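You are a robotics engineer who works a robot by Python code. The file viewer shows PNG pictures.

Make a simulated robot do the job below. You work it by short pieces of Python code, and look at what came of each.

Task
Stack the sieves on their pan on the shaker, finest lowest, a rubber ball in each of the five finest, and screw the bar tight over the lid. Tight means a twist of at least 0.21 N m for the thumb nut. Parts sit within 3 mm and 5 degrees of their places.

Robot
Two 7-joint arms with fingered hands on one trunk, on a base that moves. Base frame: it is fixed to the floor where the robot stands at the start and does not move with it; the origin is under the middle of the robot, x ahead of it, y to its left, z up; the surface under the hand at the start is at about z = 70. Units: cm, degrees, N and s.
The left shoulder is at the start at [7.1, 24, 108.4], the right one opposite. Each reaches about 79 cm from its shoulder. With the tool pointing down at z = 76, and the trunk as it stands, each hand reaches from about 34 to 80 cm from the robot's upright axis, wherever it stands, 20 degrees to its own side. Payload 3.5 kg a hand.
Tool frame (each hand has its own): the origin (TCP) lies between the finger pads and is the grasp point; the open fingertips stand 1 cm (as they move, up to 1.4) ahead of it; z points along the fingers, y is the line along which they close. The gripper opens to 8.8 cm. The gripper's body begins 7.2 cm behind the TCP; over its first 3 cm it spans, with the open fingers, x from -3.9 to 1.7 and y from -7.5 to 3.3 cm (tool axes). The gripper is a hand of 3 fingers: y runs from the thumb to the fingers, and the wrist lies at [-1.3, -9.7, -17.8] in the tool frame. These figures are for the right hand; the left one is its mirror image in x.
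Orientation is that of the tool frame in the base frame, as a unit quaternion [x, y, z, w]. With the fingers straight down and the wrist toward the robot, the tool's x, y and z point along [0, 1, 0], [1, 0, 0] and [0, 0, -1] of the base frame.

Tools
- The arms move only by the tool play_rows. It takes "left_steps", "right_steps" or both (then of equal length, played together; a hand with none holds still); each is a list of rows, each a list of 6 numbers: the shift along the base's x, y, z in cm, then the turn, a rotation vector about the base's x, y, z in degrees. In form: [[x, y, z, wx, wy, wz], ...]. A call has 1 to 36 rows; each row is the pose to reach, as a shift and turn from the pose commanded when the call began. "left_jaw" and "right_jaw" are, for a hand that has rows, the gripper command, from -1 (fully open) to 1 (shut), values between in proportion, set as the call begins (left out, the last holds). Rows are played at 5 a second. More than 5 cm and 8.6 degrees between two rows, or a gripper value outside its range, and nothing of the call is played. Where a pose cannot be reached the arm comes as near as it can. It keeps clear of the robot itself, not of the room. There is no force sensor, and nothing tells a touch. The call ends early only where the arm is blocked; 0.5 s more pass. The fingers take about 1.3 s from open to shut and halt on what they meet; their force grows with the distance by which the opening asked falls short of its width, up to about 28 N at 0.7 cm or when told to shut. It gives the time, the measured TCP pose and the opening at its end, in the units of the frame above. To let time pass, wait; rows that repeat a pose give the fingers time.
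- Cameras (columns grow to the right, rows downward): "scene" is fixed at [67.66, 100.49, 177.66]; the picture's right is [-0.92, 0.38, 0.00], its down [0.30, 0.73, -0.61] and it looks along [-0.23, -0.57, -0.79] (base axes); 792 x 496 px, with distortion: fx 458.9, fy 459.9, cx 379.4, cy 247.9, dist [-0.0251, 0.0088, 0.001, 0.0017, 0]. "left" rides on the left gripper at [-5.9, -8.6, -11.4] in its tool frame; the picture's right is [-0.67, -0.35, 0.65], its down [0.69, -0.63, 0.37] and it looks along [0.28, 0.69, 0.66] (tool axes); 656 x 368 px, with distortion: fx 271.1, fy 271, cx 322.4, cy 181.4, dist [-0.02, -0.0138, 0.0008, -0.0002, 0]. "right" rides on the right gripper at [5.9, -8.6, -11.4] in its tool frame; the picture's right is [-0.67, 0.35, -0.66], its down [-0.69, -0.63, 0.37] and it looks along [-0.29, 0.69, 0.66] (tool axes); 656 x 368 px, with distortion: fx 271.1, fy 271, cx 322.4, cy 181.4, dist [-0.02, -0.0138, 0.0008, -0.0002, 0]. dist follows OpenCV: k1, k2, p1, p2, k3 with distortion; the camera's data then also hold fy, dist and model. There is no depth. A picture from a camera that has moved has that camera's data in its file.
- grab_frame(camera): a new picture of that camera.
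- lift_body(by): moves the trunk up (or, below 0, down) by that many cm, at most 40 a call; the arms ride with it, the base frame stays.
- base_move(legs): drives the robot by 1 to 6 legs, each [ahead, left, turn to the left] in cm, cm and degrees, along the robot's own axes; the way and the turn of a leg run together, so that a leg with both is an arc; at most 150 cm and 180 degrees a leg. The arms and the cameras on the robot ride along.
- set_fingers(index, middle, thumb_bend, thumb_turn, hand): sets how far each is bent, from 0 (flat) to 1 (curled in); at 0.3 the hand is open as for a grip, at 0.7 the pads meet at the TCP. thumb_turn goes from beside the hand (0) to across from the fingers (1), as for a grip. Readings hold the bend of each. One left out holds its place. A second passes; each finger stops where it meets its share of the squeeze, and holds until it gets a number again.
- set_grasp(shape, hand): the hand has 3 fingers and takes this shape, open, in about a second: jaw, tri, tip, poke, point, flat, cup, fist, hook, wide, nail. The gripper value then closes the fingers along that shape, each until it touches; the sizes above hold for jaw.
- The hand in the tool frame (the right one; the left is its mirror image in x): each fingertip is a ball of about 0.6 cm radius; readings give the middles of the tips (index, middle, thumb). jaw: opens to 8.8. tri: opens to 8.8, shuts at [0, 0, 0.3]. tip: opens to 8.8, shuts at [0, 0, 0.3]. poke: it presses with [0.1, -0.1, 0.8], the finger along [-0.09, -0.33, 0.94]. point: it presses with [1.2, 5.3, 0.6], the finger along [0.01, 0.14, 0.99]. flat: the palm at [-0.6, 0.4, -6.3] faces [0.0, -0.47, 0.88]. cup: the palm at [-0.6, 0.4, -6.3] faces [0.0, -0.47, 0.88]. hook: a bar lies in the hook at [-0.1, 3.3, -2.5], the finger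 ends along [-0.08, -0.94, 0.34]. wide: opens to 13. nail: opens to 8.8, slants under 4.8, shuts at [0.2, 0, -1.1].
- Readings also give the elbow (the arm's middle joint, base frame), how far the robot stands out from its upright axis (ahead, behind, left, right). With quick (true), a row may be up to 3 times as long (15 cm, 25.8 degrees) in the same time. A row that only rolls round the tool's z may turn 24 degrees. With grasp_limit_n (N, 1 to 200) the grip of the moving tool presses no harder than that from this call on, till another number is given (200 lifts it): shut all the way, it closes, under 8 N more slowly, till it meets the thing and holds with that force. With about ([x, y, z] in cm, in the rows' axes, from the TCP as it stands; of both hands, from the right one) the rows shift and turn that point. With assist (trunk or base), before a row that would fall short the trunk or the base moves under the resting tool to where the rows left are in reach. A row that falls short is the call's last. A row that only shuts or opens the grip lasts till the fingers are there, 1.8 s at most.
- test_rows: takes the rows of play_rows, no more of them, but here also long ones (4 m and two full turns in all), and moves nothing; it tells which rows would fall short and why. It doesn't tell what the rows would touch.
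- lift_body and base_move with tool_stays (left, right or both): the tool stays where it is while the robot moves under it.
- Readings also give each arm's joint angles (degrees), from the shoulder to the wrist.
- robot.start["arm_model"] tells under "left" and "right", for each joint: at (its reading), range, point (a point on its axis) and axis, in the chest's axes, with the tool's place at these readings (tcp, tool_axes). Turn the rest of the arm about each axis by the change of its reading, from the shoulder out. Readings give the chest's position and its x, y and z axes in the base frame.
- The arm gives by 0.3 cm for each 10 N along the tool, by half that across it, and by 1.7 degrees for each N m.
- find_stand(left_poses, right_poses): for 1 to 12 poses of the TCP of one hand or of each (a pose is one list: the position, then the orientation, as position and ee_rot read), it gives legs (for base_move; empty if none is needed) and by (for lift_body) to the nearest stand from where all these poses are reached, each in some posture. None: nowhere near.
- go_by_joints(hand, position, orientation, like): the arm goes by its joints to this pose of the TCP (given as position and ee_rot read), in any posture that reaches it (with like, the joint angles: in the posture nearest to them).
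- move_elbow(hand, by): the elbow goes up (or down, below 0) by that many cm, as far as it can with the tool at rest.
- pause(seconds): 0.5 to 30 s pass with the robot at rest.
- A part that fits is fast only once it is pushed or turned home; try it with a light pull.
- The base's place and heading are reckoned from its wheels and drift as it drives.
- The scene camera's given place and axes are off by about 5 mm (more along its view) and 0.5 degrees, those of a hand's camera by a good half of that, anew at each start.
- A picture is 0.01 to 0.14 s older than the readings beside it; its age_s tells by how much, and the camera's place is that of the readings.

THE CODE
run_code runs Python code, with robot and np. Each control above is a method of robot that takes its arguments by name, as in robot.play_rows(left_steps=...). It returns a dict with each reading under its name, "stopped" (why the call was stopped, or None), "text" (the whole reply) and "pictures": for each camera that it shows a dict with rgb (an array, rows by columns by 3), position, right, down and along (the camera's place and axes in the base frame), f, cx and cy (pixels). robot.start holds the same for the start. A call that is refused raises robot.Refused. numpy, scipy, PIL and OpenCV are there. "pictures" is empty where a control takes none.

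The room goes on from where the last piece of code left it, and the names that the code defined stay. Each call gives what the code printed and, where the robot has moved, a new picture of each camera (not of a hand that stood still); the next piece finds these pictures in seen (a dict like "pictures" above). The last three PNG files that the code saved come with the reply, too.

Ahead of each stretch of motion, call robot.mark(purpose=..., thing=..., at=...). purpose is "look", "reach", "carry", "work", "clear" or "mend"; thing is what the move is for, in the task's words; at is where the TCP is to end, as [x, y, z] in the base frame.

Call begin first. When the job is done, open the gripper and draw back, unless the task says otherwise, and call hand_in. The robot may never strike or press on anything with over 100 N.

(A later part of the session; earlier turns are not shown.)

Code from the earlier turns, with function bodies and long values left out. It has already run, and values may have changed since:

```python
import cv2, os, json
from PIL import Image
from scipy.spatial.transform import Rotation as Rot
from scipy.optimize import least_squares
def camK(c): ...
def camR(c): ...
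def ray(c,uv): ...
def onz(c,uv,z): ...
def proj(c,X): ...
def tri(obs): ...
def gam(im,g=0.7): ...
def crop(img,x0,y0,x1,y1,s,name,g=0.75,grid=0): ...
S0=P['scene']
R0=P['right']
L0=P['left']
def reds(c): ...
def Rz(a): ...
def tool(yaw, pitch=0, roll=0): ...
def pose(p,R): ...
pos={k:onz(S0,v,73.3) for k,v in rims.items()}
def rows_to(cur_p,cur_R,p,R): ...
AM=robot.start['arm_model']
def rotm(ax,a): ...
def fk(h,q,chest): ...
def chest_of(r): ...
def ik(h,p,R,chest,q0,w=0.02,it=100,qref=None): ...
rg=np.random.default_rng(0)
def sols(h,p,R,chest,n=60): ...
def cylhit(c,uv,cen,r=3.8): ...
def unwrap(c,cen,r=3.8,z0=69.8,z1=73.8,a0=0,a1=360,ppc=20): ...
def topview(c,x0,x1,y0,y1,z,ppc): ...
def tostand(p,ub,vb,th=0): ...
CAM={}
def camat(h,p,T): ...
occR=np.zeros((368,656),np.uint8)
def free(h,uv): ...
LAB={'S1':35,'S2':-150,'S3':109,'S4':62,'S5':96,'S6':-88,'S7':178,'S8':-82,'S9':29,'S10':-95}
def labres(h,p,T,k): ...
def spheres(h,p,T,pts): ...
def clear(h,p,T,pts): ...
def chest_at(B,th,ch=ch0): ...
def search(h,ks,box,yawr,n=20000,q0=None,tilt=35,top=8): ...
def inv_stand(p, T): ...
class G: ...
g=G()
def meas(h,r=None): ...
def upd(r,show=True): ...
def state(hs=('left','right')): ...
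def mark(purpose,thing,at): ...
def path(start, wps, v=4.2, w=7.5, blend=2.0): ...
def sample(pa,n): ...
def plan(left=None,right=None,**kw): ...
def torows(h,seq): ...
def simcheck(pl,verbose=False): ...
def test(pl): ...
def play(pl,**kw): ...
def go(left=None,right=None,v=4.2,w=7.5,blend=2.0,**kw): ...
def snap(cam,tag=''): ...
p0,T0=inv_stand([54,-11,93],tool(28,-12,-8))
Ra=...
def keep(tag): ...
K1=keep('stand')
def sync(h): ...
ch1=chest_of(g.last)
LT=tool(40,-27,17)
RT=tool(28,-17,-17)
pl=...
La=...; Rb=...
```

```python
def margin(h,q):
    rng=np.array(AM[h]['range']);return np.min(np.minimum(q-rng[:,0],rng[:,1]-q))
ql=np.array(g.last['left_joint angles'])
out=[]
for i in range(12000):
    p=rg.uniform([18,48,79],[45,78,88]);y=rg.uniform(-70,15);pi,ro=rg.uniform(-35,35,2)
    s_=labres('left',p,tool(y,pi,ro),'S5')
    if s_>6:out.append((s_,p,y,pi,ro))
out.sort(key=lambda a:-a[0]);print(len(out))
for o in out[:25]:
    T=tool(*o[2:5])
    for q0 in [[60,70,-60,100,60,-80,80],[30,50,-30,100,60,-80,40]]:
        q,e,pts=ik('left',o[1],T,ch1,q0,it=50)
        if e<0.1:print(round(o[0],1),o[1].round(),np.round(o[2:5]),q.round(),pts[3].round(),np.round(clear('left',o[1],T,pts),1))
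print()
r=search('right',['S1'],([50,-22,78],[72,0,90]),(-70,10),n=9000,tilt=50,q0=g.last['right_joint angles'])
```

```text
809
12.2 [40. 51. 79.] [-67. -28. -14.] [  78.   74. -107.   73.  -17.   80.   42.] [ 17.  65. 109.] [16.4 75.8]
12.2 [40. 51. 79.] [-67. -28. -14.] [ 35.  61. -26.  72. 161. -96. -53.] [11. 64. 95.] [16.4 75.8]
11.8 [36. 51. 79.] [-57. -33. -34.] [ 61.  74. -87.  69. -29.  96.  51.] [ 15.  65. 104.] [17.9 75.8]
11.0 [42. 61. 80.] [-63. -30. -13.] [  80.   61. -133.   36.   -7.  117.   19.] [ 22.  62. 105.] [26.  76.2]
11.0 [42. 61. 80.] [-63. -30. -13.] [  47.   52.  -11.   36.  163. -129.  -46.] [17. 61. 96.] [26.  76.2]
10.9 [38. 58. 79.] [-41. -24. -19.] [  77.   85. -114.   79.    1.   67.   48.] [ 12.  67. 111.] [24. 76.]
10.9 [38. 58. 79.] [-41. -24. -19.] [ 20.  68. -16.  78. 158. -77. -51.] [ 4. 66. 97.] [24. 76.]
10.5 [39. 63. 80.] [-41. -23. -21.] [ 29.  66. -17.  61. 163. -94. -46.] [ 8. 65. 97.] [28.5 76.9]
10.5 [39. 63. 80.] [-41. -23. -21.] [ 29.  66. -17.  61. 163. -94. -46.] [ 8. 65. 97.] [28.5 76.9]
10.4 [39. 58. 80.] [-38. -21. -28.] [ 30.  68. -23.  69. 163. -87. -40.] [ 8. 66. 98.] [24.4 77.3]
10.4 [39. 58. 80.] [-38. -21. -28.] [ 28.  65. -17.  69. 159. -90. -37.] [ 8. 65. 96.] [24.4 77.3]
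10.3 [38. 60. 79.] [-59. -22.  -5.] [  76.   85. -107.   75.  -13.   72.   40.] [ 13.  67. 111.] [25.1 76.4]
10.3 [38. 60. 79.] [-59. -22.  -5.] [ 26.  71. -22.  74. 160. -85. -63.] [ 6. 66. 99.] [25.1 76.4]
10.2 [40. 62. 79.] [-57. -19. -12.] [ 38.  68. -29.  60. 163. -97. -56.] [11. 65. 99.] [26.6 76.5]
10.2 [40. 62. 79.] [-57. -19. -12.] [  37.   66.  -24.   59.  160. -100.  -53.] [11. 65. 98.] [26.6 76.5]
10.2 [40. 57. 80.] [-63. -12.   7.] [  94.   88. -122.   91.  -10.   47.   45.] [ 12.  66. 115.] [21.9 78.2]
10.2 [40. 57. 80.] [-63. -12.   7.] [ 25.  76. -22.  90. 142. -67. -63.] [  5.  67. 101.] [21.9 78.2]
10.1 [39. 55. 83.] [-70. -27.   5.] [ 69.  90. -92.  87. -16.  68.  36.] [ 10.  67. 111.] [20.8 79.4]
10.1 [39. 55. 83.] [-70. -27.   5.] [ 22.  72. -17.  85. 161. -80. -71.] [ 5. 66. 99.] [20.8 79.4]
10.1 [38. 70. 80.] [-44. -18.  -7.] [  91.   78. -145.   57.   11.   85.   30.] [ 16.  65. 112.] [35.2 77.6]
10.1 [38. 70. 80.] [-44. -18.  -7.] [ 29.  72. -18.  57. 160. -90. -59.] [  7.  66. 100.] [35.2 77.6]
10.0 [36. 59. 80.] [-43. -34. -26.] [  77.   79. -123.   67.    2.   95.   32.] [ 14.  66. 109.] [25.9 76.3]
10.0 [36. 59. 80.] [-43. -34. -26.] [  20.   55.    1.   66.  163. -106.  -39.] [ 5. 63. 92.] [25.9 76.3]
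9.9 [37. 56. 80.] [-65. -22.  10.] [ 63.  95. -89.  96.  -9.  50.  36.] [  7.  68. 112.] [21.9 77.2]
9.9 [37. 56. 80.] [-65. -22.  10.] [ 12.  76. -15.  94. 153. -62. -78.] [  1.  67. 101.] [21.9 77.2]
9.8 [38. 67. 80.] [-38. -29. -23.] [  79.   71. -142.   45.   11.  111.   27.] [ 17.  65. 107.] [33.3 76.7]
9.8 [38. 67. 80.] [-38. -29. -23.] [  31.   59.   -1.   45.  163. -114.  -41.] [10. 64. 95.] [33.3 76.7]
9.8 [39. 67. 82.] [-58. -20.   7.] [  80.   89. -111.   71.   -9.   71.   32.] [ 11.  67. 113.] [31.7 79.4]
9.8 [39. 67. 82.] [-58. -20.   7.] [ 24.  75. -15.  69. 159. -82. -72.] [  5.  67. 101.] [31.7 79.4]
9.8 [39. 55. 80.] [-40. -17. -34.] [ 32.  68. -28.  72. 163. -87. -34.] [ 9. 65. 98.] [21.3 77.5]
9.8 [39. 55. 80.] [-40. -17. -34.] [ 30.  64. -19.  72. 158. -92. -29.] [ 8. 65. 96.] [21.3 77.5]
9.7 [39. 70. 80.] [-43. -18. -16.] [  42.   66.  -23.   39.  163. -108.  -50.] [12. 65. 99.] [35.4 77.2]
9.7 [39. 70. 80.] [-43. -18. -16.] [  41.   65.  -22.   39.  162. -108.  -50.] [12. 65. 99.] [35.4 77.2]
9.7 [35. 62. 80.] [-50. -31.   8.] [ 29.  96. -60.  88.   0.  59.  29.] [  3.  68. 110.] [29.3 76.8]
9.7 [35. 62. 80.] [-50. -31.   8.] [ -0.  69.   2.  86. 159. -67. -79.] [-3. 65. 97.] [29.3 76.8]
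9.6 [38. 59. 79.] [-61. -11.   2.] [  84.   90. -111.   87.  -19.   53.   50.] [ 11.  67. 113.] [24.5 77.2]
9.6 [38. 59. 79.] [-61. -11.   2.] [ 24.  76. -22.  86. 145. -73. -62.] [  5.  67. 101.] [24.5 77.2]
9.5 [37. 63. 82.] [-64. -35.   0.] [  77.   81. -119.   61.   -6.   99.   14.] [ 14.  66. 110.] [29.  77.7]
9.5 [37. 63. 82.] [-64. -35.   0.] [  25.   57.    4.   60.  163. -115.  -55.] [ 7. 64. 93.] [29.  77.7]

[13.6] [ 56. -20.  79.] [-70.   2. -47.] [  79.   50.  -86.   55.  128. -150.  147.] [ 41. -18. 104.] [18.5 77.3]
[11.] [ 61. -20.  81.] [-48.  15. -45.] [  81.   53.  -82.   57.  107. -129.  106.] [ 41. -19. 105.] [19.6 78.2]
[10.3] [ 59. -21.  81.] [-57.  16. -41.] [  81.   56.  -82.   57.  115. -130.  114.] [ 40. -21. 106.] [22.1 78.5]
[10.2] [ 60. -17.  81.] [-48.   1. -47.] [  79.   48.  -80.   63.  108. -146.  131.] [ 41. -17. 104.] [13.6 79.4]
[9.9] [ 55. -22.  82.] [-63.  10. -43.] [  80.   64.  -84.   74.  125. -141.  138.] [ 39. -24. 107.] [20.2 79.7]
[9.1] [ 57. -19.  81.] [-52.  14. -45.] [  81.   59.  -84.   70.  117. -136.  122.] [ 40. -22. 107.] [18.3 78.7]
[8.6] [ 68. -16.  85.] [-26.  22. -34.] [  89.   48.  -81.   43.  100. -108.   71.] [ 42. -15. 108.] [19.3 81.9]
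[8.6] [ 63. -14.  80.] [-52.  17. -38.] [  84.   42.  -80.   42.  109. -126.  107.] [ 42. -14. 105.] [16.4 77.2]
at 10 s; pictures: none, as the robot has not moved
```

```python
res=[]
for o in out:
    if o[0]<7 or o[2]<-35:continue
    T=tool(*o[2:5])
    q,e,pts=ik('left',o[1],T,ch1,[25,60,-20,100,90,-70,20],it=50)
    cl=clear('left',o[1],T,pts)
    if e<0.1 and margin('left',q)>18 and q[5]<-30 and cl[1]>77:
        res.append((o,q));print(round(o[0],1),o[1].round(),np.round(o[2:5]),q.round(),pts[3].round(),np.round(cl,1))
```

```text
9.2 [35. 63. 79.] [-22.   3.  -6.] [  7.  75.  -1.  99. 111. -66.  -8.] [ -1.  67. 100.] [30.8 77.5]
9.1 [36. 66. 79.] [-30.  -2. -17.] [ 20.  71.  -7.  76. 136. -85. -25.] [ 4. 66. 99.] [32.9 78.3]
8.7 [29. 76. 81.] [-15.   3. -10.] [ -0.  77.  10.  76. 132. -78. -24.] [ -2.  67. 102.] [42.4 79.5]
8.6 [29. 78. 81.] [-12.  17. -14.] [ 17.  81.  -6.  65. 132. -93. -11.] [  3.  68. 104.] [41.  78.7]
8.6 [36. 62. 79.] [-28.   6.   0.] [ 10.  75.  -4. 102. 106. -68.  -9.] [  1.  67. 100.] [28.5 77.4]
8.4 [30. 67. 80.] [ -0.   6. -16.] [-10.  78.  11.  98. 116. -61.   5.] [ -5.  67. 103.] [37.6 77.9]
8.4 [32. 71. 82.] [-26. -11.  -2.] [ -5.  72.  16.  88. 132. -68. -39.] [ -5.  66. 100.] [38.5 80.4]
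8.4 [37. 63. 82.] [-33.  -6. -13.] [ 16.  72.  -3.  85. 134. -78. -25.] [ 3. 67. 99.] [29.8 80.2]
8.4 [30. 76. 80.] [ -7.  10. -28.] [ 20.  76.  -6.  57. 143. -95.  -8.] [  4.  67. 101.] [40.7 78.3]
8.4 [30. 71. 82.] [ 10.   1. -34.] [ -9.  72.  16.  84. 137. -68.   0.] [ -6.  66. 100.] [42.  80.3]
8.3 [31. 66. 79.] [-24.  -0.   1.] [ -9.  75.  11. 103. 111. -59. -21.] [ -5.  66. 101.] [33.9 77.9]
8.3 [28. 75. 82.] [ -5.   9. -17.] [ -2.  81.   9.  77. 134. -79.  -9.] [ -3.  67. 104.] [42.5 79.7]
8.2 [31. 70. 79.] [-32.  13. -13.] [ 16.  78.  -8.  80. 131. -89. -19.] [  2.  67. 102.] [36.9 77.1]
8.2 [32. 74. 81.] [-15.   6. -27.] [ 23.  74.  -7.  56. 144. -98. -15.] [  5.  67. 101.] [40.4 78.9]
8.2 [34. 68. 82.] [-23.   6.  -5.] [  7.  79.   2.  92. 121. -74. -13.] [ -0.  67. 103.] [35.2 80.7]
8.1 [31. 72. 83.] [-23.  -3.  -6.] [ -2.  77.  12.  85. 131. -73. -28.] [ -3.  67. 102.] [39.8 81.3]
8.1 [25. 76. 81.] [ 12.  23. -23.] [ -4.  85.   4.  75. 135. -81.  12.] [ -3.  68. 106.] [42.6 77.8]
8.0 [27. 76. 82.] [  5.  26. -27.] [ 15.  82.  -9.  63. 140. -95.  12.] [  2.  68. 104.] [41.2 78.1]
8.0 [30. 68. 79.] [-11.  -3. -27.] [ -3.  72.   9.  82. 140. -75. -18.] [-4. 66. 99.] [37.9 78. ]
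8.0 [30. 72. 83.] [-13.  19.  -5.] [  5.  87.  -1.  90. 121. -80.   0.] [ -0.  68. 107.] [40.6 80. ]
8.0 [32. 73. 82.] [-27.  -5. -16.] [ 14.  74.   2.  66. 146. -92. -31.] [  2.  67. 100.] [40.5 80.5]
7.9 [34. 78. 82.] [-22.  12. -15.] [  37.   73.  -14.   48.  134. -104.  -21.] [  9.  67. 102.] [39.2 79.7]
7.9 [31. 70. 82.] [-24. -23.  -8.] [ -8.  65.  20.  84. 146. -72. -48.] [-6. 64. 97.] [38.6 78.6]
7.9 [37. 68. 84.] [-30.  -6. -11.] [ 16.  74.   1.  80. 137. -83. -26.] [  2.  67. 101.] [34.6 82.9]
7.8 [32. 71. 84.] [-24.   4.   1.] [ -2.  81.  12.  92. 122. -72. -22.] [ -2.  67. 104.] [38.6 82.7]
7.8 [32. 68. 82.] [-32. -15.  -1.] [ -7.  69.  17.  90. 136. -69. -46.] [-5. 65. 99.] [36.1 79.2]
7.8 [28. 67. 80.] [ 11.  22. -18.] [ -9.  86.   6.  97. 120. -69.  26.] [ -4.  67. 107.] [38.5 77.1]
7.8 [33. 71. 85.] [-27.   2.  -2.] [  4.  80.   8.  87. 127. -76. -25.] [ -1.  67. 103.] [38.1 83.1]
7.7 [26. 76. 79.] [-15.  -4. -16.] [ -4.  73.  13.  70. 143. -83. -33.] [ -4.  66. 100.] [42.7 78.1]
7.7 [25. 77. 82.] [ -8.  24. -18.] [ 10.  85.  -6.  70. 136. -93.  -3.] [  1.  68. 105.] [41.6 78.3]
7.7 [32. 72. 82.] [ 14.  18. -27.] [  6.  82.   0.  79. 130. -77.  21.] [ -0.  68. 104.] [41.9 79.4]
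7.6 [28. 74. 81.] [  6.  29. -29.] [ 16.  83. -10.  66. 141. -95.  17.] [  2.  68. 104.] [41.2 77.8]
7.6 [30. 70. 82.] [-24.  12.  -6.] [  2.  83.   4.  91. 124. -77. -15.] [ -1.  68. 105.] [38.  79.5]
7.6 [35. 71. 82.] [-22.  15.  -9.] [ 24.  79. -11.  78. 124. -89.  -8.] [  5.  67. 103.] [38.2 79.5]
7.6 [32. 77. 83.] [-16.   6. -23.] [  27.   76.   -7.   52.  144. -102.  -17.] [  6.  67. 102.] [40.1 81.2]
7.6 [32. 69. 83.] [  1.   9. -23.] [  2.  81.   5.  86. 129. -73.   8.] [ -1.  67. 103.] [39.3 80.9]
7.6 [34. 69. 83.] [ -7.   2. -25.] [  7.  77.   4.  82. 136. -77.  -4.] [ -0.  67. 102.] [37.5 82. ]
7.6 [28. 69. 80.] [  6.   4. -24.] [-18.  74.  18.  95. 125. -61.   2.] [ -8.  66. 102.] [40.3 78.3]
7.5 [28. 69. 81.] [ -2.  28. -15.] [  8.  87.  -7.  90. 126. -84.  18.] [  0.  68. 106.] [39.1 77.4]
7.5 [30. 75. 83.] [-29.   2.  -8.] [  6.  79.   7.  74. 138. -87. -33.] [ -1.  67. 103.] [41.9 81.4]
7.5 [33. 76. 85.] [-34.  -2.  -9.] [ 22.  77.  -1.  61. 144. -99. -35.] [  4.  67. 102.] [40.6 83.3]
7.4 [27. 77. 81.] [-19.  27. -24.] [  30.   80.  -19.   55.  141. -111.   -4.] [  6.  67. 104.] [40.1 77.8]
7.4 [29. 78. 82.] [  2.  27. -29.] [  29.   79.  -16.   50.  142. -106.   11.] [  6.  67. 103.] [40.1 78.7]
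7.4 [22. 78. 81.] [  9.  26. -19.] [ -6.  87.   3.  73. 136. -85.   8.] [ -3.  68. 107.] [42.6 77.6]
7.4 [37. 60. 81.] [ -5.  -2. -25.] [  6.  70.   1.  98. 117. -62.   7.] [-1. 66. 98.] [28.6 79.8]
7.4 [28. 72. 83.] [ 6. 34. -9.] [ 16.  90. -14.  86. 125. -92.  27.] [  2.  68. 108.] [39.2 79.1]
7.4 [27. 76. 84.] [-12.  12. -12.] [ -2.  85.   8.  78. 135. -83. -13.] [ -2.  68. 106.] [42.4 81.4]
7.4 [34. 78. 87.] [-27.  -4.  -8.] [ 20.  78.   3.  61. 143. -95. -33.] [  4.  68. 103.] [40.8 86. ]
7.4 [35. 70. 85.] [ -1.   1. -29.] [  7.  77.   6.  79. 138. -77.   0.] [ -0.  67. 102.] [39.  83.8]
7.3 [33. 62. 80.] [-29. -14.   2.] [-11.  68.  12. 107. 115. -50. -35.] [-7. 65. 98.] [29.4 77.5]
7.3 [33. 73. 81.] [-17.  23. -21.] [  34.   76.  -19.   62.  133. -103.    0.] [  8.  67. 102.] [39.6 77.4]
7.3 [30. 72. 84.] [  3.   9. -32.] [ -0.  80.   8.  77. 142. -80.   4.] [ -2.  67. 103.] [42.3 81.8]
7.3 [27. 69. 81.] [ 10.  24. -29.] [ -6.  84.   4.  86. 135. -77.  20.] [ -3.  67. 105.] [41.3 77.4]
7.3 [33. 63. 80.] [-26.   0.   6.] [ -5.  76.   6. 110.  99. -57. -11.] [ -4.  67. 102.] [29.7 78.8]
7.2 [38. 66. 85.] [-10.  -4. -32.] [ 17.  72.  -0.  78. 141. -80.  -4.] [  3.  67. 100.] [33.6 83.5]
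7.2 [30. 71. 81.] [ -2.  23. -33.] [ 18.  80. -11.  69. 142. -94.  13.] [  3.  67. 103.] [41.  77.5]
7.2 [32. 78. 83.] [-19.  20. -20.] [  42.   74.  -20.   44.  136. -112.  -11.] [ 10.  67. 103.] [38.8 79.6]
7.2 [36. 71. 81.] [-23.  24. -10.] [ 37.  75. -21.  71. 121. -99.  -2.] [  9.  67. 102.] [37.9 77.8]
7.2 [35. 70. 81.] [ 10.  20. -29.] [ 18.  78.  -8.  76. 129. -82.  23.] [  3.  67. 102.] [39.6 78.3]
7.2 [29. 73. 84.] [  2.  32. -13.] [ 21.  87. -15.  79. 129. -96.  22.] [  3.  68. 107.] [40.9 79.5]
7.2 [33. 72. 86.] [-16.   2. -16.] [  8.  81.   6.  78. 138. -83. -13.] [ -0.  68. 104.] [40.2 84.2]
7.2 [30. 77. 84.] [-15.  19. -20.] [  26.   81.  -12.   60.  139. -103.   -6.] [  5.  68. 104.] [40.4 80.6]
7.1 [35. 72. 84.] [-18.  17.  -8.] [ 25.  81. -11.  78. 124. -91.  -3.] [  5.  68. 104.] [39.4 81.1]
7.1 [34. 66. 81.] [-31.  14. -12.] [ 23.  77. -12.  85. 126. -89. -10.] [  4.  67. 102.] [32.8 78.1]
7.1 [35. 72. 84.] [-24.  18.  -2.] [ 25.  82. -10.  82. 121. -90.  -8.] [  4.  68. 105.] [38.7 81.6]
7.1 [32. 74. 84.] [ -5.  26. -14.] [ 27.  83. -15.  72. 128. -97.  11.] [  5.  68. 105.] [40.3 80.3]
7.1 [31. 69. 84.] [-30. -19.  -1.] [-11.  68.  22.  91. 140. -68. -48.] [-7. 65. 99.] [37. 81.]
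7.1 [34. 63. 83.] [-33. -19.  -2.] [ -6.  67.  15. 100. 131. -63. -41.] [-5. 65. 98.] [30.  80.4]
7.1 [34. 74. 83.] [-26.  11. -17.] [  32.   76.  -13.   60.  138. -103.  -16.] [  7.  67. 102.] [39.7 81. ]
7.0 [27. 71. 84.] [ 0. 30. -4.] [  1.  96.  -2.  95. 122. -82.  19.] [ -0.  68. 111.] [39.2 80.4]
7.0 [30. 76. 86.] [-25.   6.  -5.] [  3.  83.  10.  77. 135. -86. -27.] [ -1.  68. 105.] [42.1 83.8]
7.0 [37. 67. 81.] [-29.  10. -16.] [ 28.  74. -14.  77. 130. -91. -10.] [  6.  67. 101.] [33.1 79. ]
7.0 [29. 74. 82.] [-23.  21. -21.] [  25.   81.  -14.   66.  139. -103.   -8.] [  5.  68. 104.] [40.5 79.2]
7.0 [40. 75. 82.] [-32.  13. -15.] [  56.   65.  -23.   35.  128. -111.  -25.] [ 17.  64. 102.] [36.6 79.5]
at 10 s; pictures: none, as the robot has not moved
```

```python
pL=np.array([33,66,82.]);TL=tool(-14,3,-13);print(labres('left',pL,TL,'S5'))
qL,e,pts=ik('left',pL,TL,ch1,[10,76,-3,92,120,-70,-8]);print(qL,e)
for t in np.linspace(0,1,11):
    tp,TT,pp,_=fk('left',ql*(1-t)+qL*t,ch1);print('   ',tp.round(),pp[5].round(),pp[3].round(),np.round(clear('left',tp,TT,pp),1))
simcheck(plan(left=[(pL,TL)]),True)
pR=np.array([63,-18,82.]);TR=tool(-42,14,-42);print(labres('right',pR,TR,'S1'))
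simcheck(plan(right=[([58,-15,84],tool(-7,0,-30)),(pR,TR)]),True)
```

```text
7.577933696913491
[  0.15  79.84   4.88  95.21 123.33 -66.86  -6.44] 0.006407984571806026
    [36. 64. 82.] [26. 51. 93.] [ 17.  61. 118.] [21.1 78.7]
    [34. 70. 85.] [27. 54. 96.] [ 14.  62. 120.] [25.1 81.6]
    [31. 73. 86.] [28. 58. 99.] [ 11.  64. 121.] [27.5 84. ]
    [28. 76. 87.] [ 28.  61. 101.] [  7.  65. 121.] [30.3 85.6]
    [26. 77. 87.] [ 27.  64. 103.] [  4.  65. 120.] [33.1 85.6]
    [24. 77. 86.] [ 26.  66. 104.] [  2.  66. 118.] [35.8 84. ]
    [24. 76. 85.] [ 25.  69. 104.] [ -1.  67. 116.] [37.2 82.1]
    [25. 74. 84.] [ 25.  71. 104.] [ -2.  67. 113.] [38.1 80.5]
    [27. 72. 83.] [ 24.  72. 103.] [ -3.  68. 110.] [38.7 79.5]
    [29. 69. 82.] [ 25.  73. 101.] [ -3.  68. 107.] [39.  79.4]
    [33. 66. 82.] [ 26.  73. 100.] [ -2.  67. 103.] [34.6 80.4]
[36.4 64.  81.5] [-65. 145.  30. 120.  45. -93. 165.] [ 17.  60. 119.] [21.2 78.3] 0.0
[36.2 64.2 81.5] [-62. 142.  27. 122.  38. -85. 160.] [ 15.  61. 119.] [22.5 78.6] 0.0
[35.8 64.4 81.6] [-57. 136.  23. 122.  29. -72. 151.] [ 13.  62. 120.] [24.3 79. ] 0.0
[35.5 64.6 81.6] [-52. 131.  18. 122.  21. -59. 143.] [ 10.  63. 121.] [26.2 79.3] 0.0
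[35.1 64.8 81.7] [-46. 127.  13. 120.  15. -45. 134.] [  8.  64. 121.] [28.1 79.7] 0.0
[34.7 65.  81.8] [-39. 123.   7. 118.  10. -31. 125.] [  6.  64. 121.] [30. 80.] 0.0
[34.4 65.2 81.8] [-34. 122.   2. 114.   6. -17. 119.] [  5.  65. 121.] [31.8 80.3] 0.0
[34.  65.4 81.9] [-33. 121.   1. 109.   1.  -3. 114.] [  5.  65. 121.] [33.7 80.6] 0.0
[33.7 65.6 81.9] [-37. 121.   5. 104.  -3.  10. 109.] [  5.  65. 120.] [34.8 80.6] 0.0
[33.3 65.8 82. ] [-46. 122.  13.  97.  -6.  24. 102.] [  5.  65. 120.] [34.7 80.5] 0.0
[33.1 66.  82. ] [-52. 123.  18.  92.  -5.  33.  97.] [  6.  65. 120.] [34.6 80.5] 0.0
[33. 66. 82.] [-54. 124.  19.  90.  -5.  36.  95.] [  7.  65. 119.] [34.6 80.4] 0.0
left rows 12 post clr 21.2@0 zmin 78.3 err 0.0 margin 1 q [-54. 124.  19.  90.  -5.  36.  95.] elb [  7.  65. 119.]
10.000459308982805
[ 50.8 -10.2  80.6] [ 52.  91. -74. 134.  16. -64.  99.] [ 27. -36. 109.] [19.7 78.3] 0.0
[ 51.7 -10.8  81.1] [ 55.  89. -74. 133.  25. -69.  98.] [ 28. -35. 109.] [20.2 78.9] 0.0
[ 53.1 -11.7  81.7] [ 59.  87. -73. 130.  38. -78.  97.] [ 29. -34. 109.] [18.3 79.8] 0.0
[ 54.4 -12.6  82.3] [ 63.  84. -73. 127.  49. -87.  98.] [ 31. -33. 109.] [16.6 80.7] 0.0
[ 55.6 -13.4  82.9] [ 66.  81. -72. 122.  58. -95.  99.] [ 32. -32. 108.] [15.2 81.5] 0.0
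[ 57.  -14.3  83.5] [  69.   77.  -72.  116.   67. -103.  101.] [ 34. -31. 108.] [14.2 82.3] 0.0
[ 58.2 -15.1  83.8] [  72.   74.  -73.  109.   75. -110.  103.] [ 35. -29. 108.] [13.7 82.4] 0.0
[ 59.2 -15.7  83.5] [  74.   70.  -73.  101.   82. -115.  104.] [ 36. -28. 107.] [13.3 81.9] 0.0
[ 60.1 -16.3  83.1] [  76.   66.  -74.   93.   88. -119.  105.] [ 38. -26. 107.] [13.8 81.3] 0.0
[ 61.1 -16.9  82.8] [  78.   61.  -75.   82.   93. -123.  106.] [ 39. -24. 106.] [14.9 80.6] 0.0
[ 62.1 -17.5  82.4] [  79.   56.  -76.   70.   98. -126.  105.] [ 40. -21. 106.] [16.7 80. ] 0.0
[ 62.8 -17.9  82.1] [  80.   52.  -76.   60.  100. -128.  103.] [ 41. -19. 105.] [18.2 79.6] 0.0
[ 63. -18.  82.] [  81.   50.  -76.   56.  101. -128.  102.] [ 41. -19. 105.] [18.5 79.5] 0.0
right rows 13 post clr 13.3@7 zmin 78.3 err 0.0 margin 10 q [  81.   50.  -76.   56.  101. -128.  102.] elb [ 41. -19. 105.]
at 10 s; pictures: none, as the robot has not moved
```

```python
def gbj(h,p,T,q):
    ps=pose(p,T);r=upd(robot.go_by_joints(hand=h,position=ps[:3],orientation=ps[3:],like=[float(v) for v in q]));g.cmd[h]=(np.array(p,float),T);return r
mark('look','label of the near left sieve',pL)
gbj('left',pL,TL,qL)
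Lb=snap('left','L2')
mark('look','label of the right sieve, on the way to the pan',pR)
go(right=[([58,-15,84],tool(-7,0,-30)),(pR,TR)])
Rc=snap('right','R2');state()
crop(Lb['rgb'],300,0,656,368,3.5,'a.png');crop(Rc['rgb'],0,0,350,368,3.5,'b.png')
```

```text
left [33.01 66.27 81.95] w 8.78 q [ -1.  80.   6.  96. 124. -67.  -7.] elb [ -2.  67. 103.]  err [ 0.01  0.27 -0.05] [ 0.05  0.15 -0.01]
right [ 62.94 -18.07  82.05] w 8.78 q [  81.   52.  -77.   58.  102. -128.  103.] elb [ 41. -19. 105.]  err [-0.06 -0.07  0.05] [ 0.09  0.28 -0.03]
t 15.8 chest [2.75, 13.3, 109.2] base [-0.84, 12.51, 10.9]
at 16 s; pictures: scene, right, left, a.png, b.png
```

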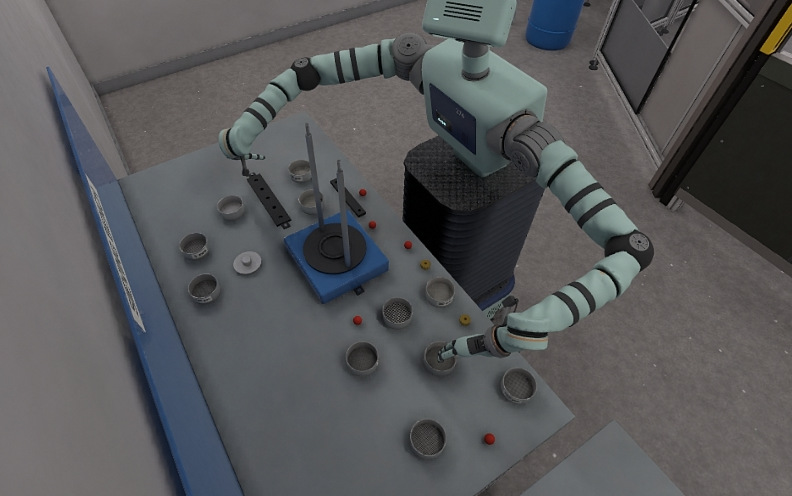

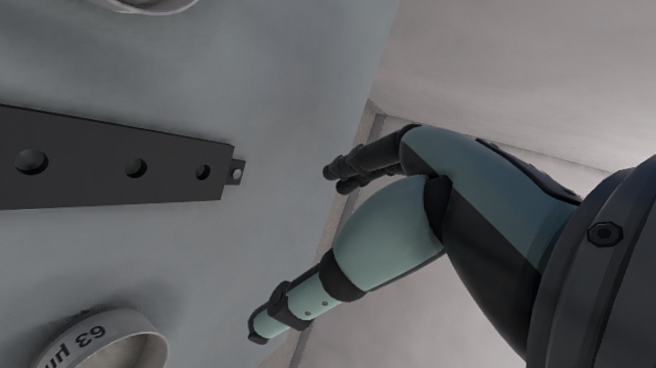

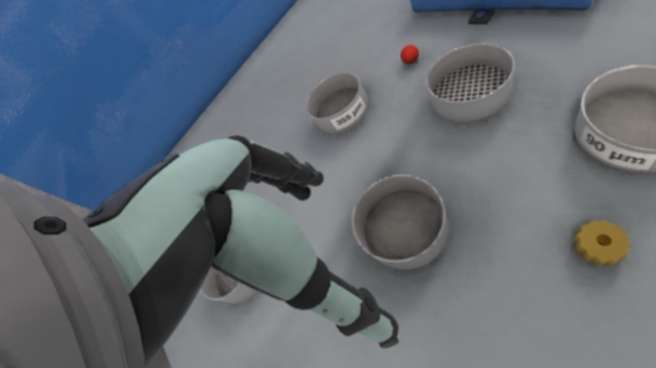

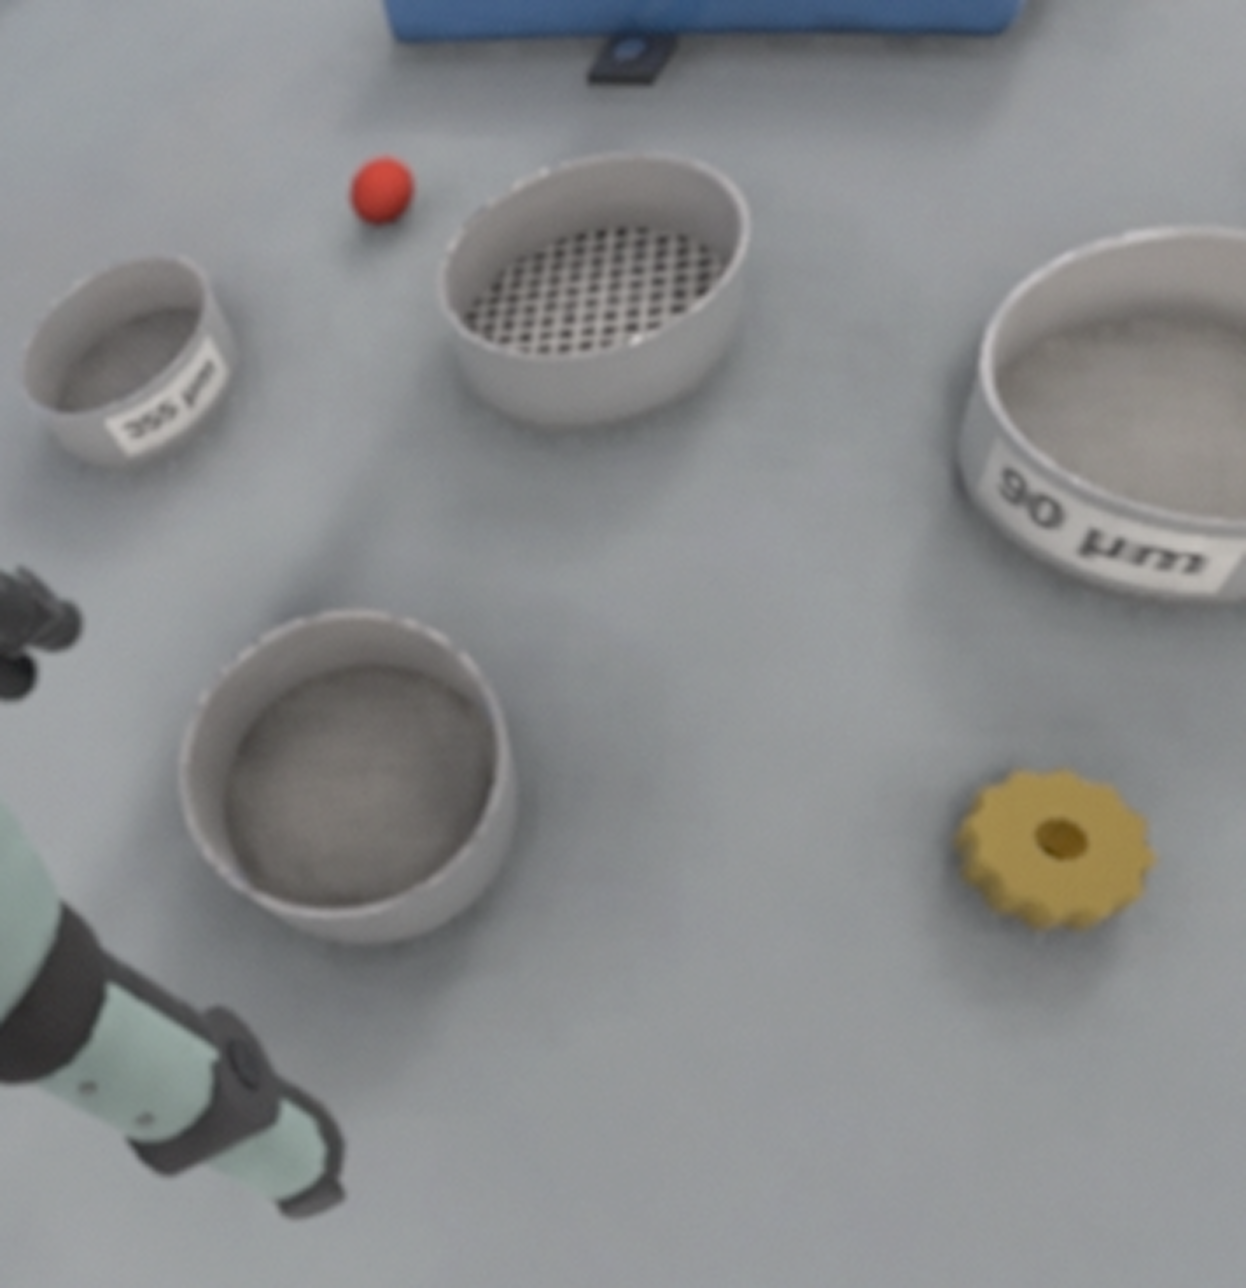

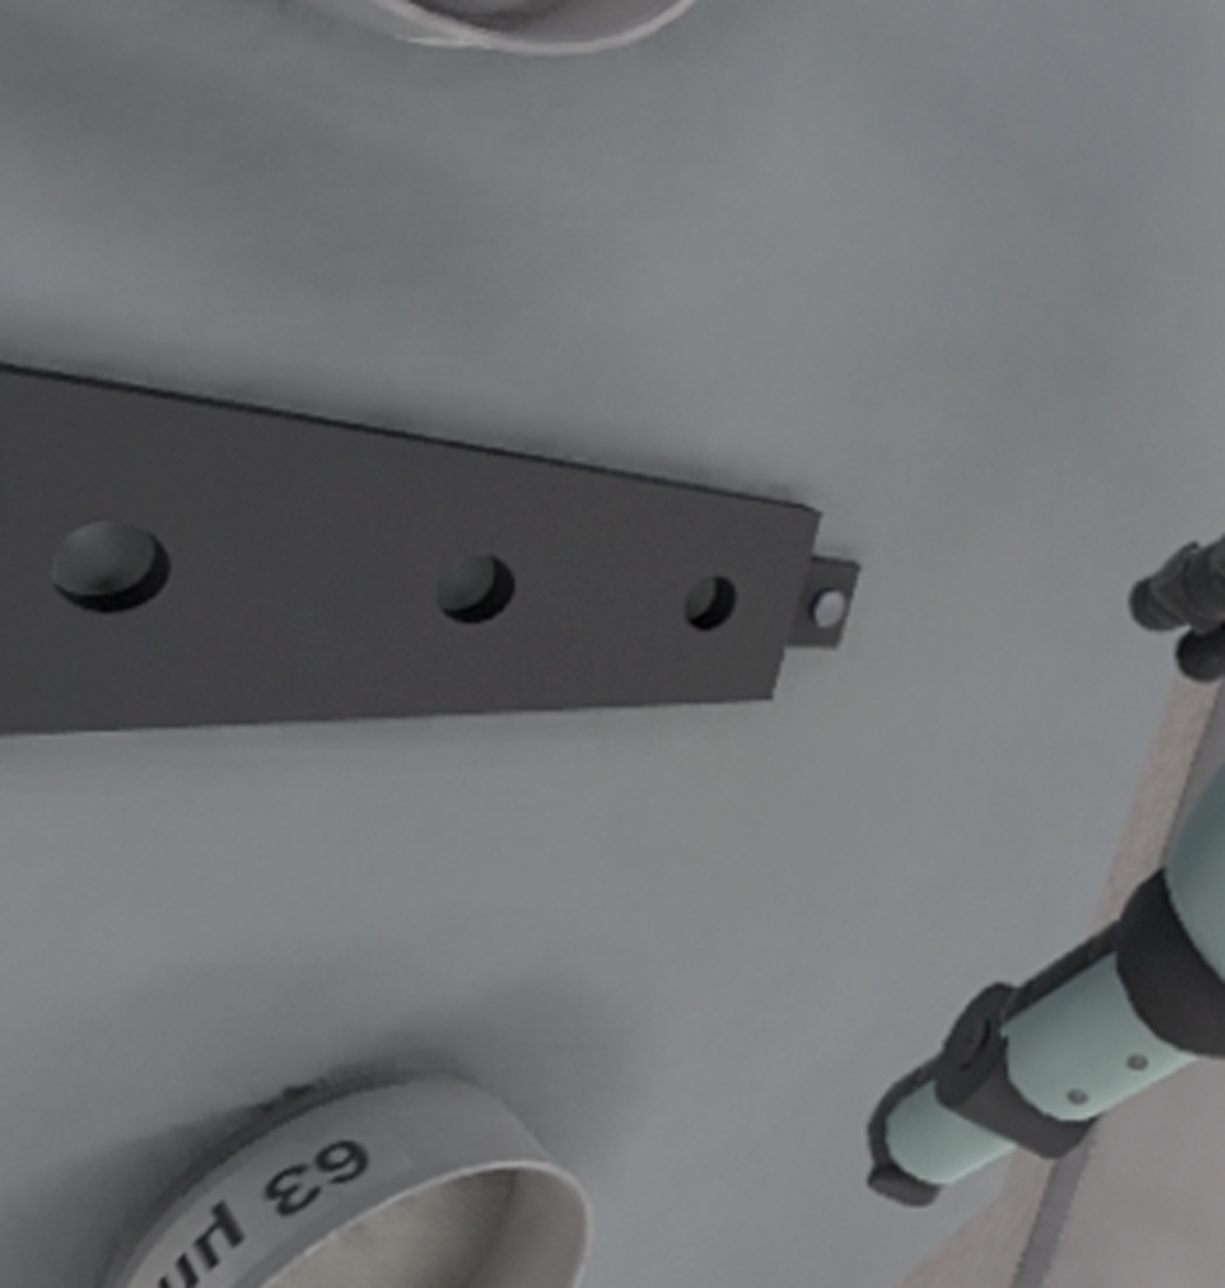

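```python
from scipy.ndimage import map_coordinates, gaussian_filter, gaussian_filter1d
for c in g.pics:
    if c['cam']!='scene':
        p,T=c['tcp'];s=1 if c['cam']=='right' else -1
        Tc=camR(c).T@CAM[c['cam']][1]
        print(c['cam'],c['tag'],T.T@(c['position']-p),np.degrees(Rot.from_matrix(Tc@T.T).as_rotvec()))
def gray(c):
    if 'gray' not in c: c['gray']=gaussian_filter(c['rgb'].astype(float).mean(2),0.6)
    return c['gray']
def basis(n):
    n=np.array(n,float);n/=np.linalg.norm(n);a=np.array([1.,0,0])-n*n[0];a/=np.linalg.norm(a);return a,np.cross(n,a),n
def circ(cen,r,A,n=(0,0,1)):
    a,b,_=basis(n);return np.array(cen)+r*(np.outer(np.cos(A),a)+np.outer(np.sin(A),b))
def okpix(c,uv,usemask=True):
    H,W=c['rgb'].shape[:2];ok=(uv[:,0]>3)&(uv[:,0]<W-4)&(uv[:,1]>3)&(uv[:,1]<H-4)
    if usemask and c.get('cam','scene')!='scene':
        u=uv[:,0] if c['cam']=='right' else 644.8-uv[:,0]
        ok&=c.get('occ',occR)[np.clip(uv[:,1],0,367).astype(int),np.clip(u,0,655).astype(int)]==0
    return ok
def detect(c,cen,r,n=(0,0,1),mode='ridge',w=4,A=None,sig=None,img=None,usemask=True,thr=0.15):
    if A is None:A=np.radians(np.arange(0,360,4.))
    X=circ(cen,r,A,n);fr=((X-c['position'])@c['along'])>0.5*np.linalg.norm(X-c['position'],axis=1)
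    A=A[fr]
    if len(A)==0:return np.zeros((0,2)),A
    uv=proj(c,circ(cen,r,A,n));t=proj(c,circ(cen,r,A+1e-3,n))-uv;t/=np.linalg.norm(t,axis=1)[:,None]
    o=proj(c,circ(cen,r+0.01,A,n))-uv;nn=np.c_[t[:,1],-t[:,0]];nn*=np.sign((nn*o).sum(1))[:,None]
    wpx=np.abs((nn*o).sum(1))*15
    ok=okpix(c,uv,usemask);im=gray(c) if img is None else img
    s=np.arange(-w-5,w+5.01,0.25);out=[];Ao=[]
    for i in np.where(ok)[0]:
        pr=0
        for dt in (-1.5,-0.75,0,0.75,1.5):
            q=uv[i]+np.outer(s,nn[i])+dt*t[i];pr=pr+map_coordinates(im,[q[:,1],q[:,0]],order=1,mode='nearest')/5
        if mode=='ridge':
            sg=sig or max(0.6,0.45*wpx[i]);f=-gaussian_filter1d(pr,sg*4,order=2)*(sg*4)**2
        else:
            f=gaussian_filter1d(pr,(sig or 0.6)*4,order=1)*4
            f={'up':f,'down':-f,'edge':np.abs(f)}[mode]
        f2=f[20:-20];j=np.argmax(f2)
        if 0<j<len(f2)-1 and f2[j]>thr:
            d=0.5*(f2[j-1]-f2[j+1])/(f2[j-1]-2*f2[j]+f2[j+1]+1e-12)
            out.append(uv[i]+(s[20+j]+0.25*d)*nn[i]);Ao.append(A[i])
    return np.array(out).reshape(-1,2),np.array(Ao)
def cres(c,pts,cen,r,n=(0,0,1),A=None):
    a,b,n=basis(n)
    if A is None:
        d=np.atleast_2d(ray(c,pts));X=c['position']+d*(((cen-c['position'])@n)/(d@n))[:,None]-cen;A=np.arctan2(X@b,X@a)
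    for k in range(2):
        uv=proj(c,circ(cen,r,A,n));t=(proj(c,circ(cen,r,A+1e-3,n))-uv)/1e-3
        A=A+np.clip(((pts-uv)*t).sum(1)/(t*t).sum(1),-.2,.2)
    uv=proj(c,circ(cen,r,A,n));t/=np.linalg.norm(t,axis=1)[:,None]
    return (pts-uv)[:,0]*t[:,1]-(pts-uv)[:,1]*t[:,0]
def fitrim(c,cen,r,free_r=False,free_z=False,ws=(7,4,2.5,2),**kw):
    cen=np.array(cen,float);n=kw.get('n',(0,0,1))
    for w in ws:
        pts,A=detect(c,cen,r,w=w,**kw)
        if len(pts)<10:return None
        def f(x):
            return cres(c,pts,cen+np.r_[x[:2],x[2]*free_z],r+x[3]*free_r,n,A)
        s=least_squares(f,np.zeros(4),loss='cauchy',f_scale=0.3*max(1,w/3));x=s.x
        cen=cen+np.r_[x[:2],x[2]*free_z];r=r+x[3]*free_r
    good=np.abs(s.fun)<0.8
    return dict(cen=cen,r=r,pts=pts[good],A=A[good],n=good.sum(),rms=np.sqrt(np.mean(s.fun[good]**2)) if good.any() else 9)
def overlay(c,curves=(),pts=(),box=None,s=3,name='a.png',gm=0.75):
    H,W=c['rgb'].shape[:2];x0,y0,x1,y1=box or (0,0,W,H)
    im=crop(c['rgb'],x0,y0,x1,y1,s,None,g=gm,grid=20)
    cols=[(0,255,0),(255,0,255),(0,255,255),(255,128,0),(255,0,0)]
    for i,X in enumerate(curves):
        X=np.atleast_2d(X);X=X[((X-c['position'])@c['along'])>0.45*np.linalg.norm(X-c['position'],axis=1)]
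        if len(X):
          for u in (proj(c,X)-[x0,y0]+0.5)*s-0.5: cv2.circle(im,(int(round(u[0])),int(round(u[1]))),1,cols[i%5],-1)
    for p_ in pts:
        for u in (np.atleast_2d(p_)-[x0,y0]+0.5)*s-0.5: cv2.circle(im,(int(round(u[0])),int(round(u[1]))),1,(255,255,0),-1)
    if name:Image.fromarray(im).save(name)
    return im
AA=np.radians(np.arange(0,360,5.))
S0['cam']='scene';R0['cam']='right';L0['cam']='left'
views={'S0':S0,'R0':R0,'L0':L0,'Ra':Ra,'Rs':K1['right'],'Ls':K1['left'],'La':La,'Rb':Rb,'Lb':Lb,'Rc':Rc}
FR={}
for k in pos:
    for vn,c in views.items():
        f=fitrim(c,pos[k]+([-0.4,0,0] if vn!='S0' else 0),3.7,free_r=True,ws=(3,2,1.5) if vn=='S0' else (8,5,3,2))
        if f and f['n']>30:FR[k,vn]=f;print(k,vn,f['cen'],round(f['r'],2),f['n'],round(f['rms'],2))
overlay(Rb,[circ(FR['S2','Rb']['cen'],FR['S2','Rb']['r'],AA)],[FR['S2','Rb']['pts']],(0,40,220,230),6,'a.png')
```

```text
right pre [  5.91  -8.62 -11.43] [-0.09  0.06 -0.09]
right stand [  5.85  -8.65 -11.49] [ 0.    0.1  -0.21]
left stand [ -5.93  -8.41 -11.4 ] [ 0.16 -0.01  0.13]
left L1 [ -5.9   -8.44 -11.21] [-0.02  0.02 -0.05]
right R1 [  5.82  -8.61 -11.37] [-0.06  0.07 -0.19]
left L2 [ -5.92  -8.58 -11.49] [ 0.06 -0.24 -0.13]
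right R2 [  5.84  -8.52 -11.38] [0.08 0.18 0.01]
S1 S0 [ 48.29 -16.34  73.3 ] 3.97 80 0.24
S2 S0 [48.98 -1.17 73.3 ] 3.93 81 0.28
S2 R0 [48.61 -1.09 73.3 ] 3.95 90 0.19
S2 L0 [48.89 -1.51 73.3 ] 3.94 86 0.25
S2 Rs [48.44 -1.21 73.3 ] 3.93 64 0.19
S2 Rb [48.74 -1.07 73.3 ] 4.02 80 0.25
pan S0 [73.25 -8.57 73.3 ] 3.89 90 0.21
pan R0 [73.17 -8.47 73.3 ] 3.87 86 0.26
pan L0 [73.58 -9.05 73.3 ] 3.92 78 0.32
pan Ra [73.11 -8.15 73.3 ] 3.84 75 0.32
pan Rs [73.03 -8.72 73.3 ] 3.9 77 0.32
pan Rb [73.66 -8.74 73.3 ] 3.96 51 0.28
S3 S0 [86.29  2.8  73.3 ] 3.92 78 0.13
S3 R0 [86.23  3.08 73.3 ] 4.06 79 0.26
S3 L0 [86.84  2.84 73.3 ] 4.31 72 0.35
S3 Ra [86.1   3.13 73.3 ] 3.93 66 0.22
S3 Rs [86.03  2.74 73.3 ] 3.96 81 0.19
S3 Rb [86.29  2.8  73.3 ] 3.87 81 0.26
S4 S0 [86.06 18.94 73.3 ] 3.92 83 0.14
S4 R0 [85.88 19.39 73.3 ] 3.95 65 0.24
S4 L0 [86.36 19.   73.3 ] 4.12 77 0.31
S4 Rs [85.73 19.02 73.3 ] 3.9 90 0.17
S4 Ls [86.25 18.82 73.3 ] 3.9 41 0.28
S4 Rb [85.98 19.2  73.3 ] 3.8 77 0.25
S5 S0 [26.78 44.75 73.3 ] 3.87 84 0.32
S5 L0 [26.24 44.67 73.3 ] 3.93 48 0.14
S5 Ls [26.42 44.5  73.3 ] 3.88 89 0.21
S5 Lb [26.35 44.42 73.3 ] 3.95 48 0.17
S6 S0 [40.12 46.21 73.3 ] 3.9 89 0.18
S6 L0 [39.73 46.29 73.3 ] 3.89 89 0.32
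S6 Ls [39.88 46.15 73.3 ] 3.89 89 0.31
S6 Lb [40.03 46.07 73.3 ] 3.97 86 0.22
S7 S0 [53.3  54.65 73.3 ] 3.92 90 0.16
S7 L0 [53.05 54.87 73.3 ] 3.97 89 0.31
S7 Ls [53.21 54.68 73.3 ] 4.0 90 0.38
S7 La [53.2  54.64 73.3 ] 3.87 38 0.22
S7 Lb [53.48 54.72 73.3 ] 3.97 90 0.23
S8 S0 [35.56 61.92 73.3 ] 3.88 90 0.19
S8 Ls [35.28 61.95 73.3 ] 3.89 90 0.23
S8 La [35.29 61.95 73.3 ] 3.88 60 0.37
S8 Lb [35.29 62.14 73.3 ] 3.93 90 0.21
S9 S0 [21.56 75.19 73.3 ] 3.9 90 0.16
S9 Ls [21.14 75.25 73.3 ] 3.93 47 0.11
S10 S0 [46.78 77.82 73.3 ] 3.89 90 0.12
S10 L0 [46.46 78.08 73.3 ] 3.94 82 0.29
S10 Ls [46.61 77.9  73.3 ] 3.95 88 0.23
S10 La [46.66 78.07 73.3 ] 3.91 79 0.29
at 16 s; pictures: a.png
```

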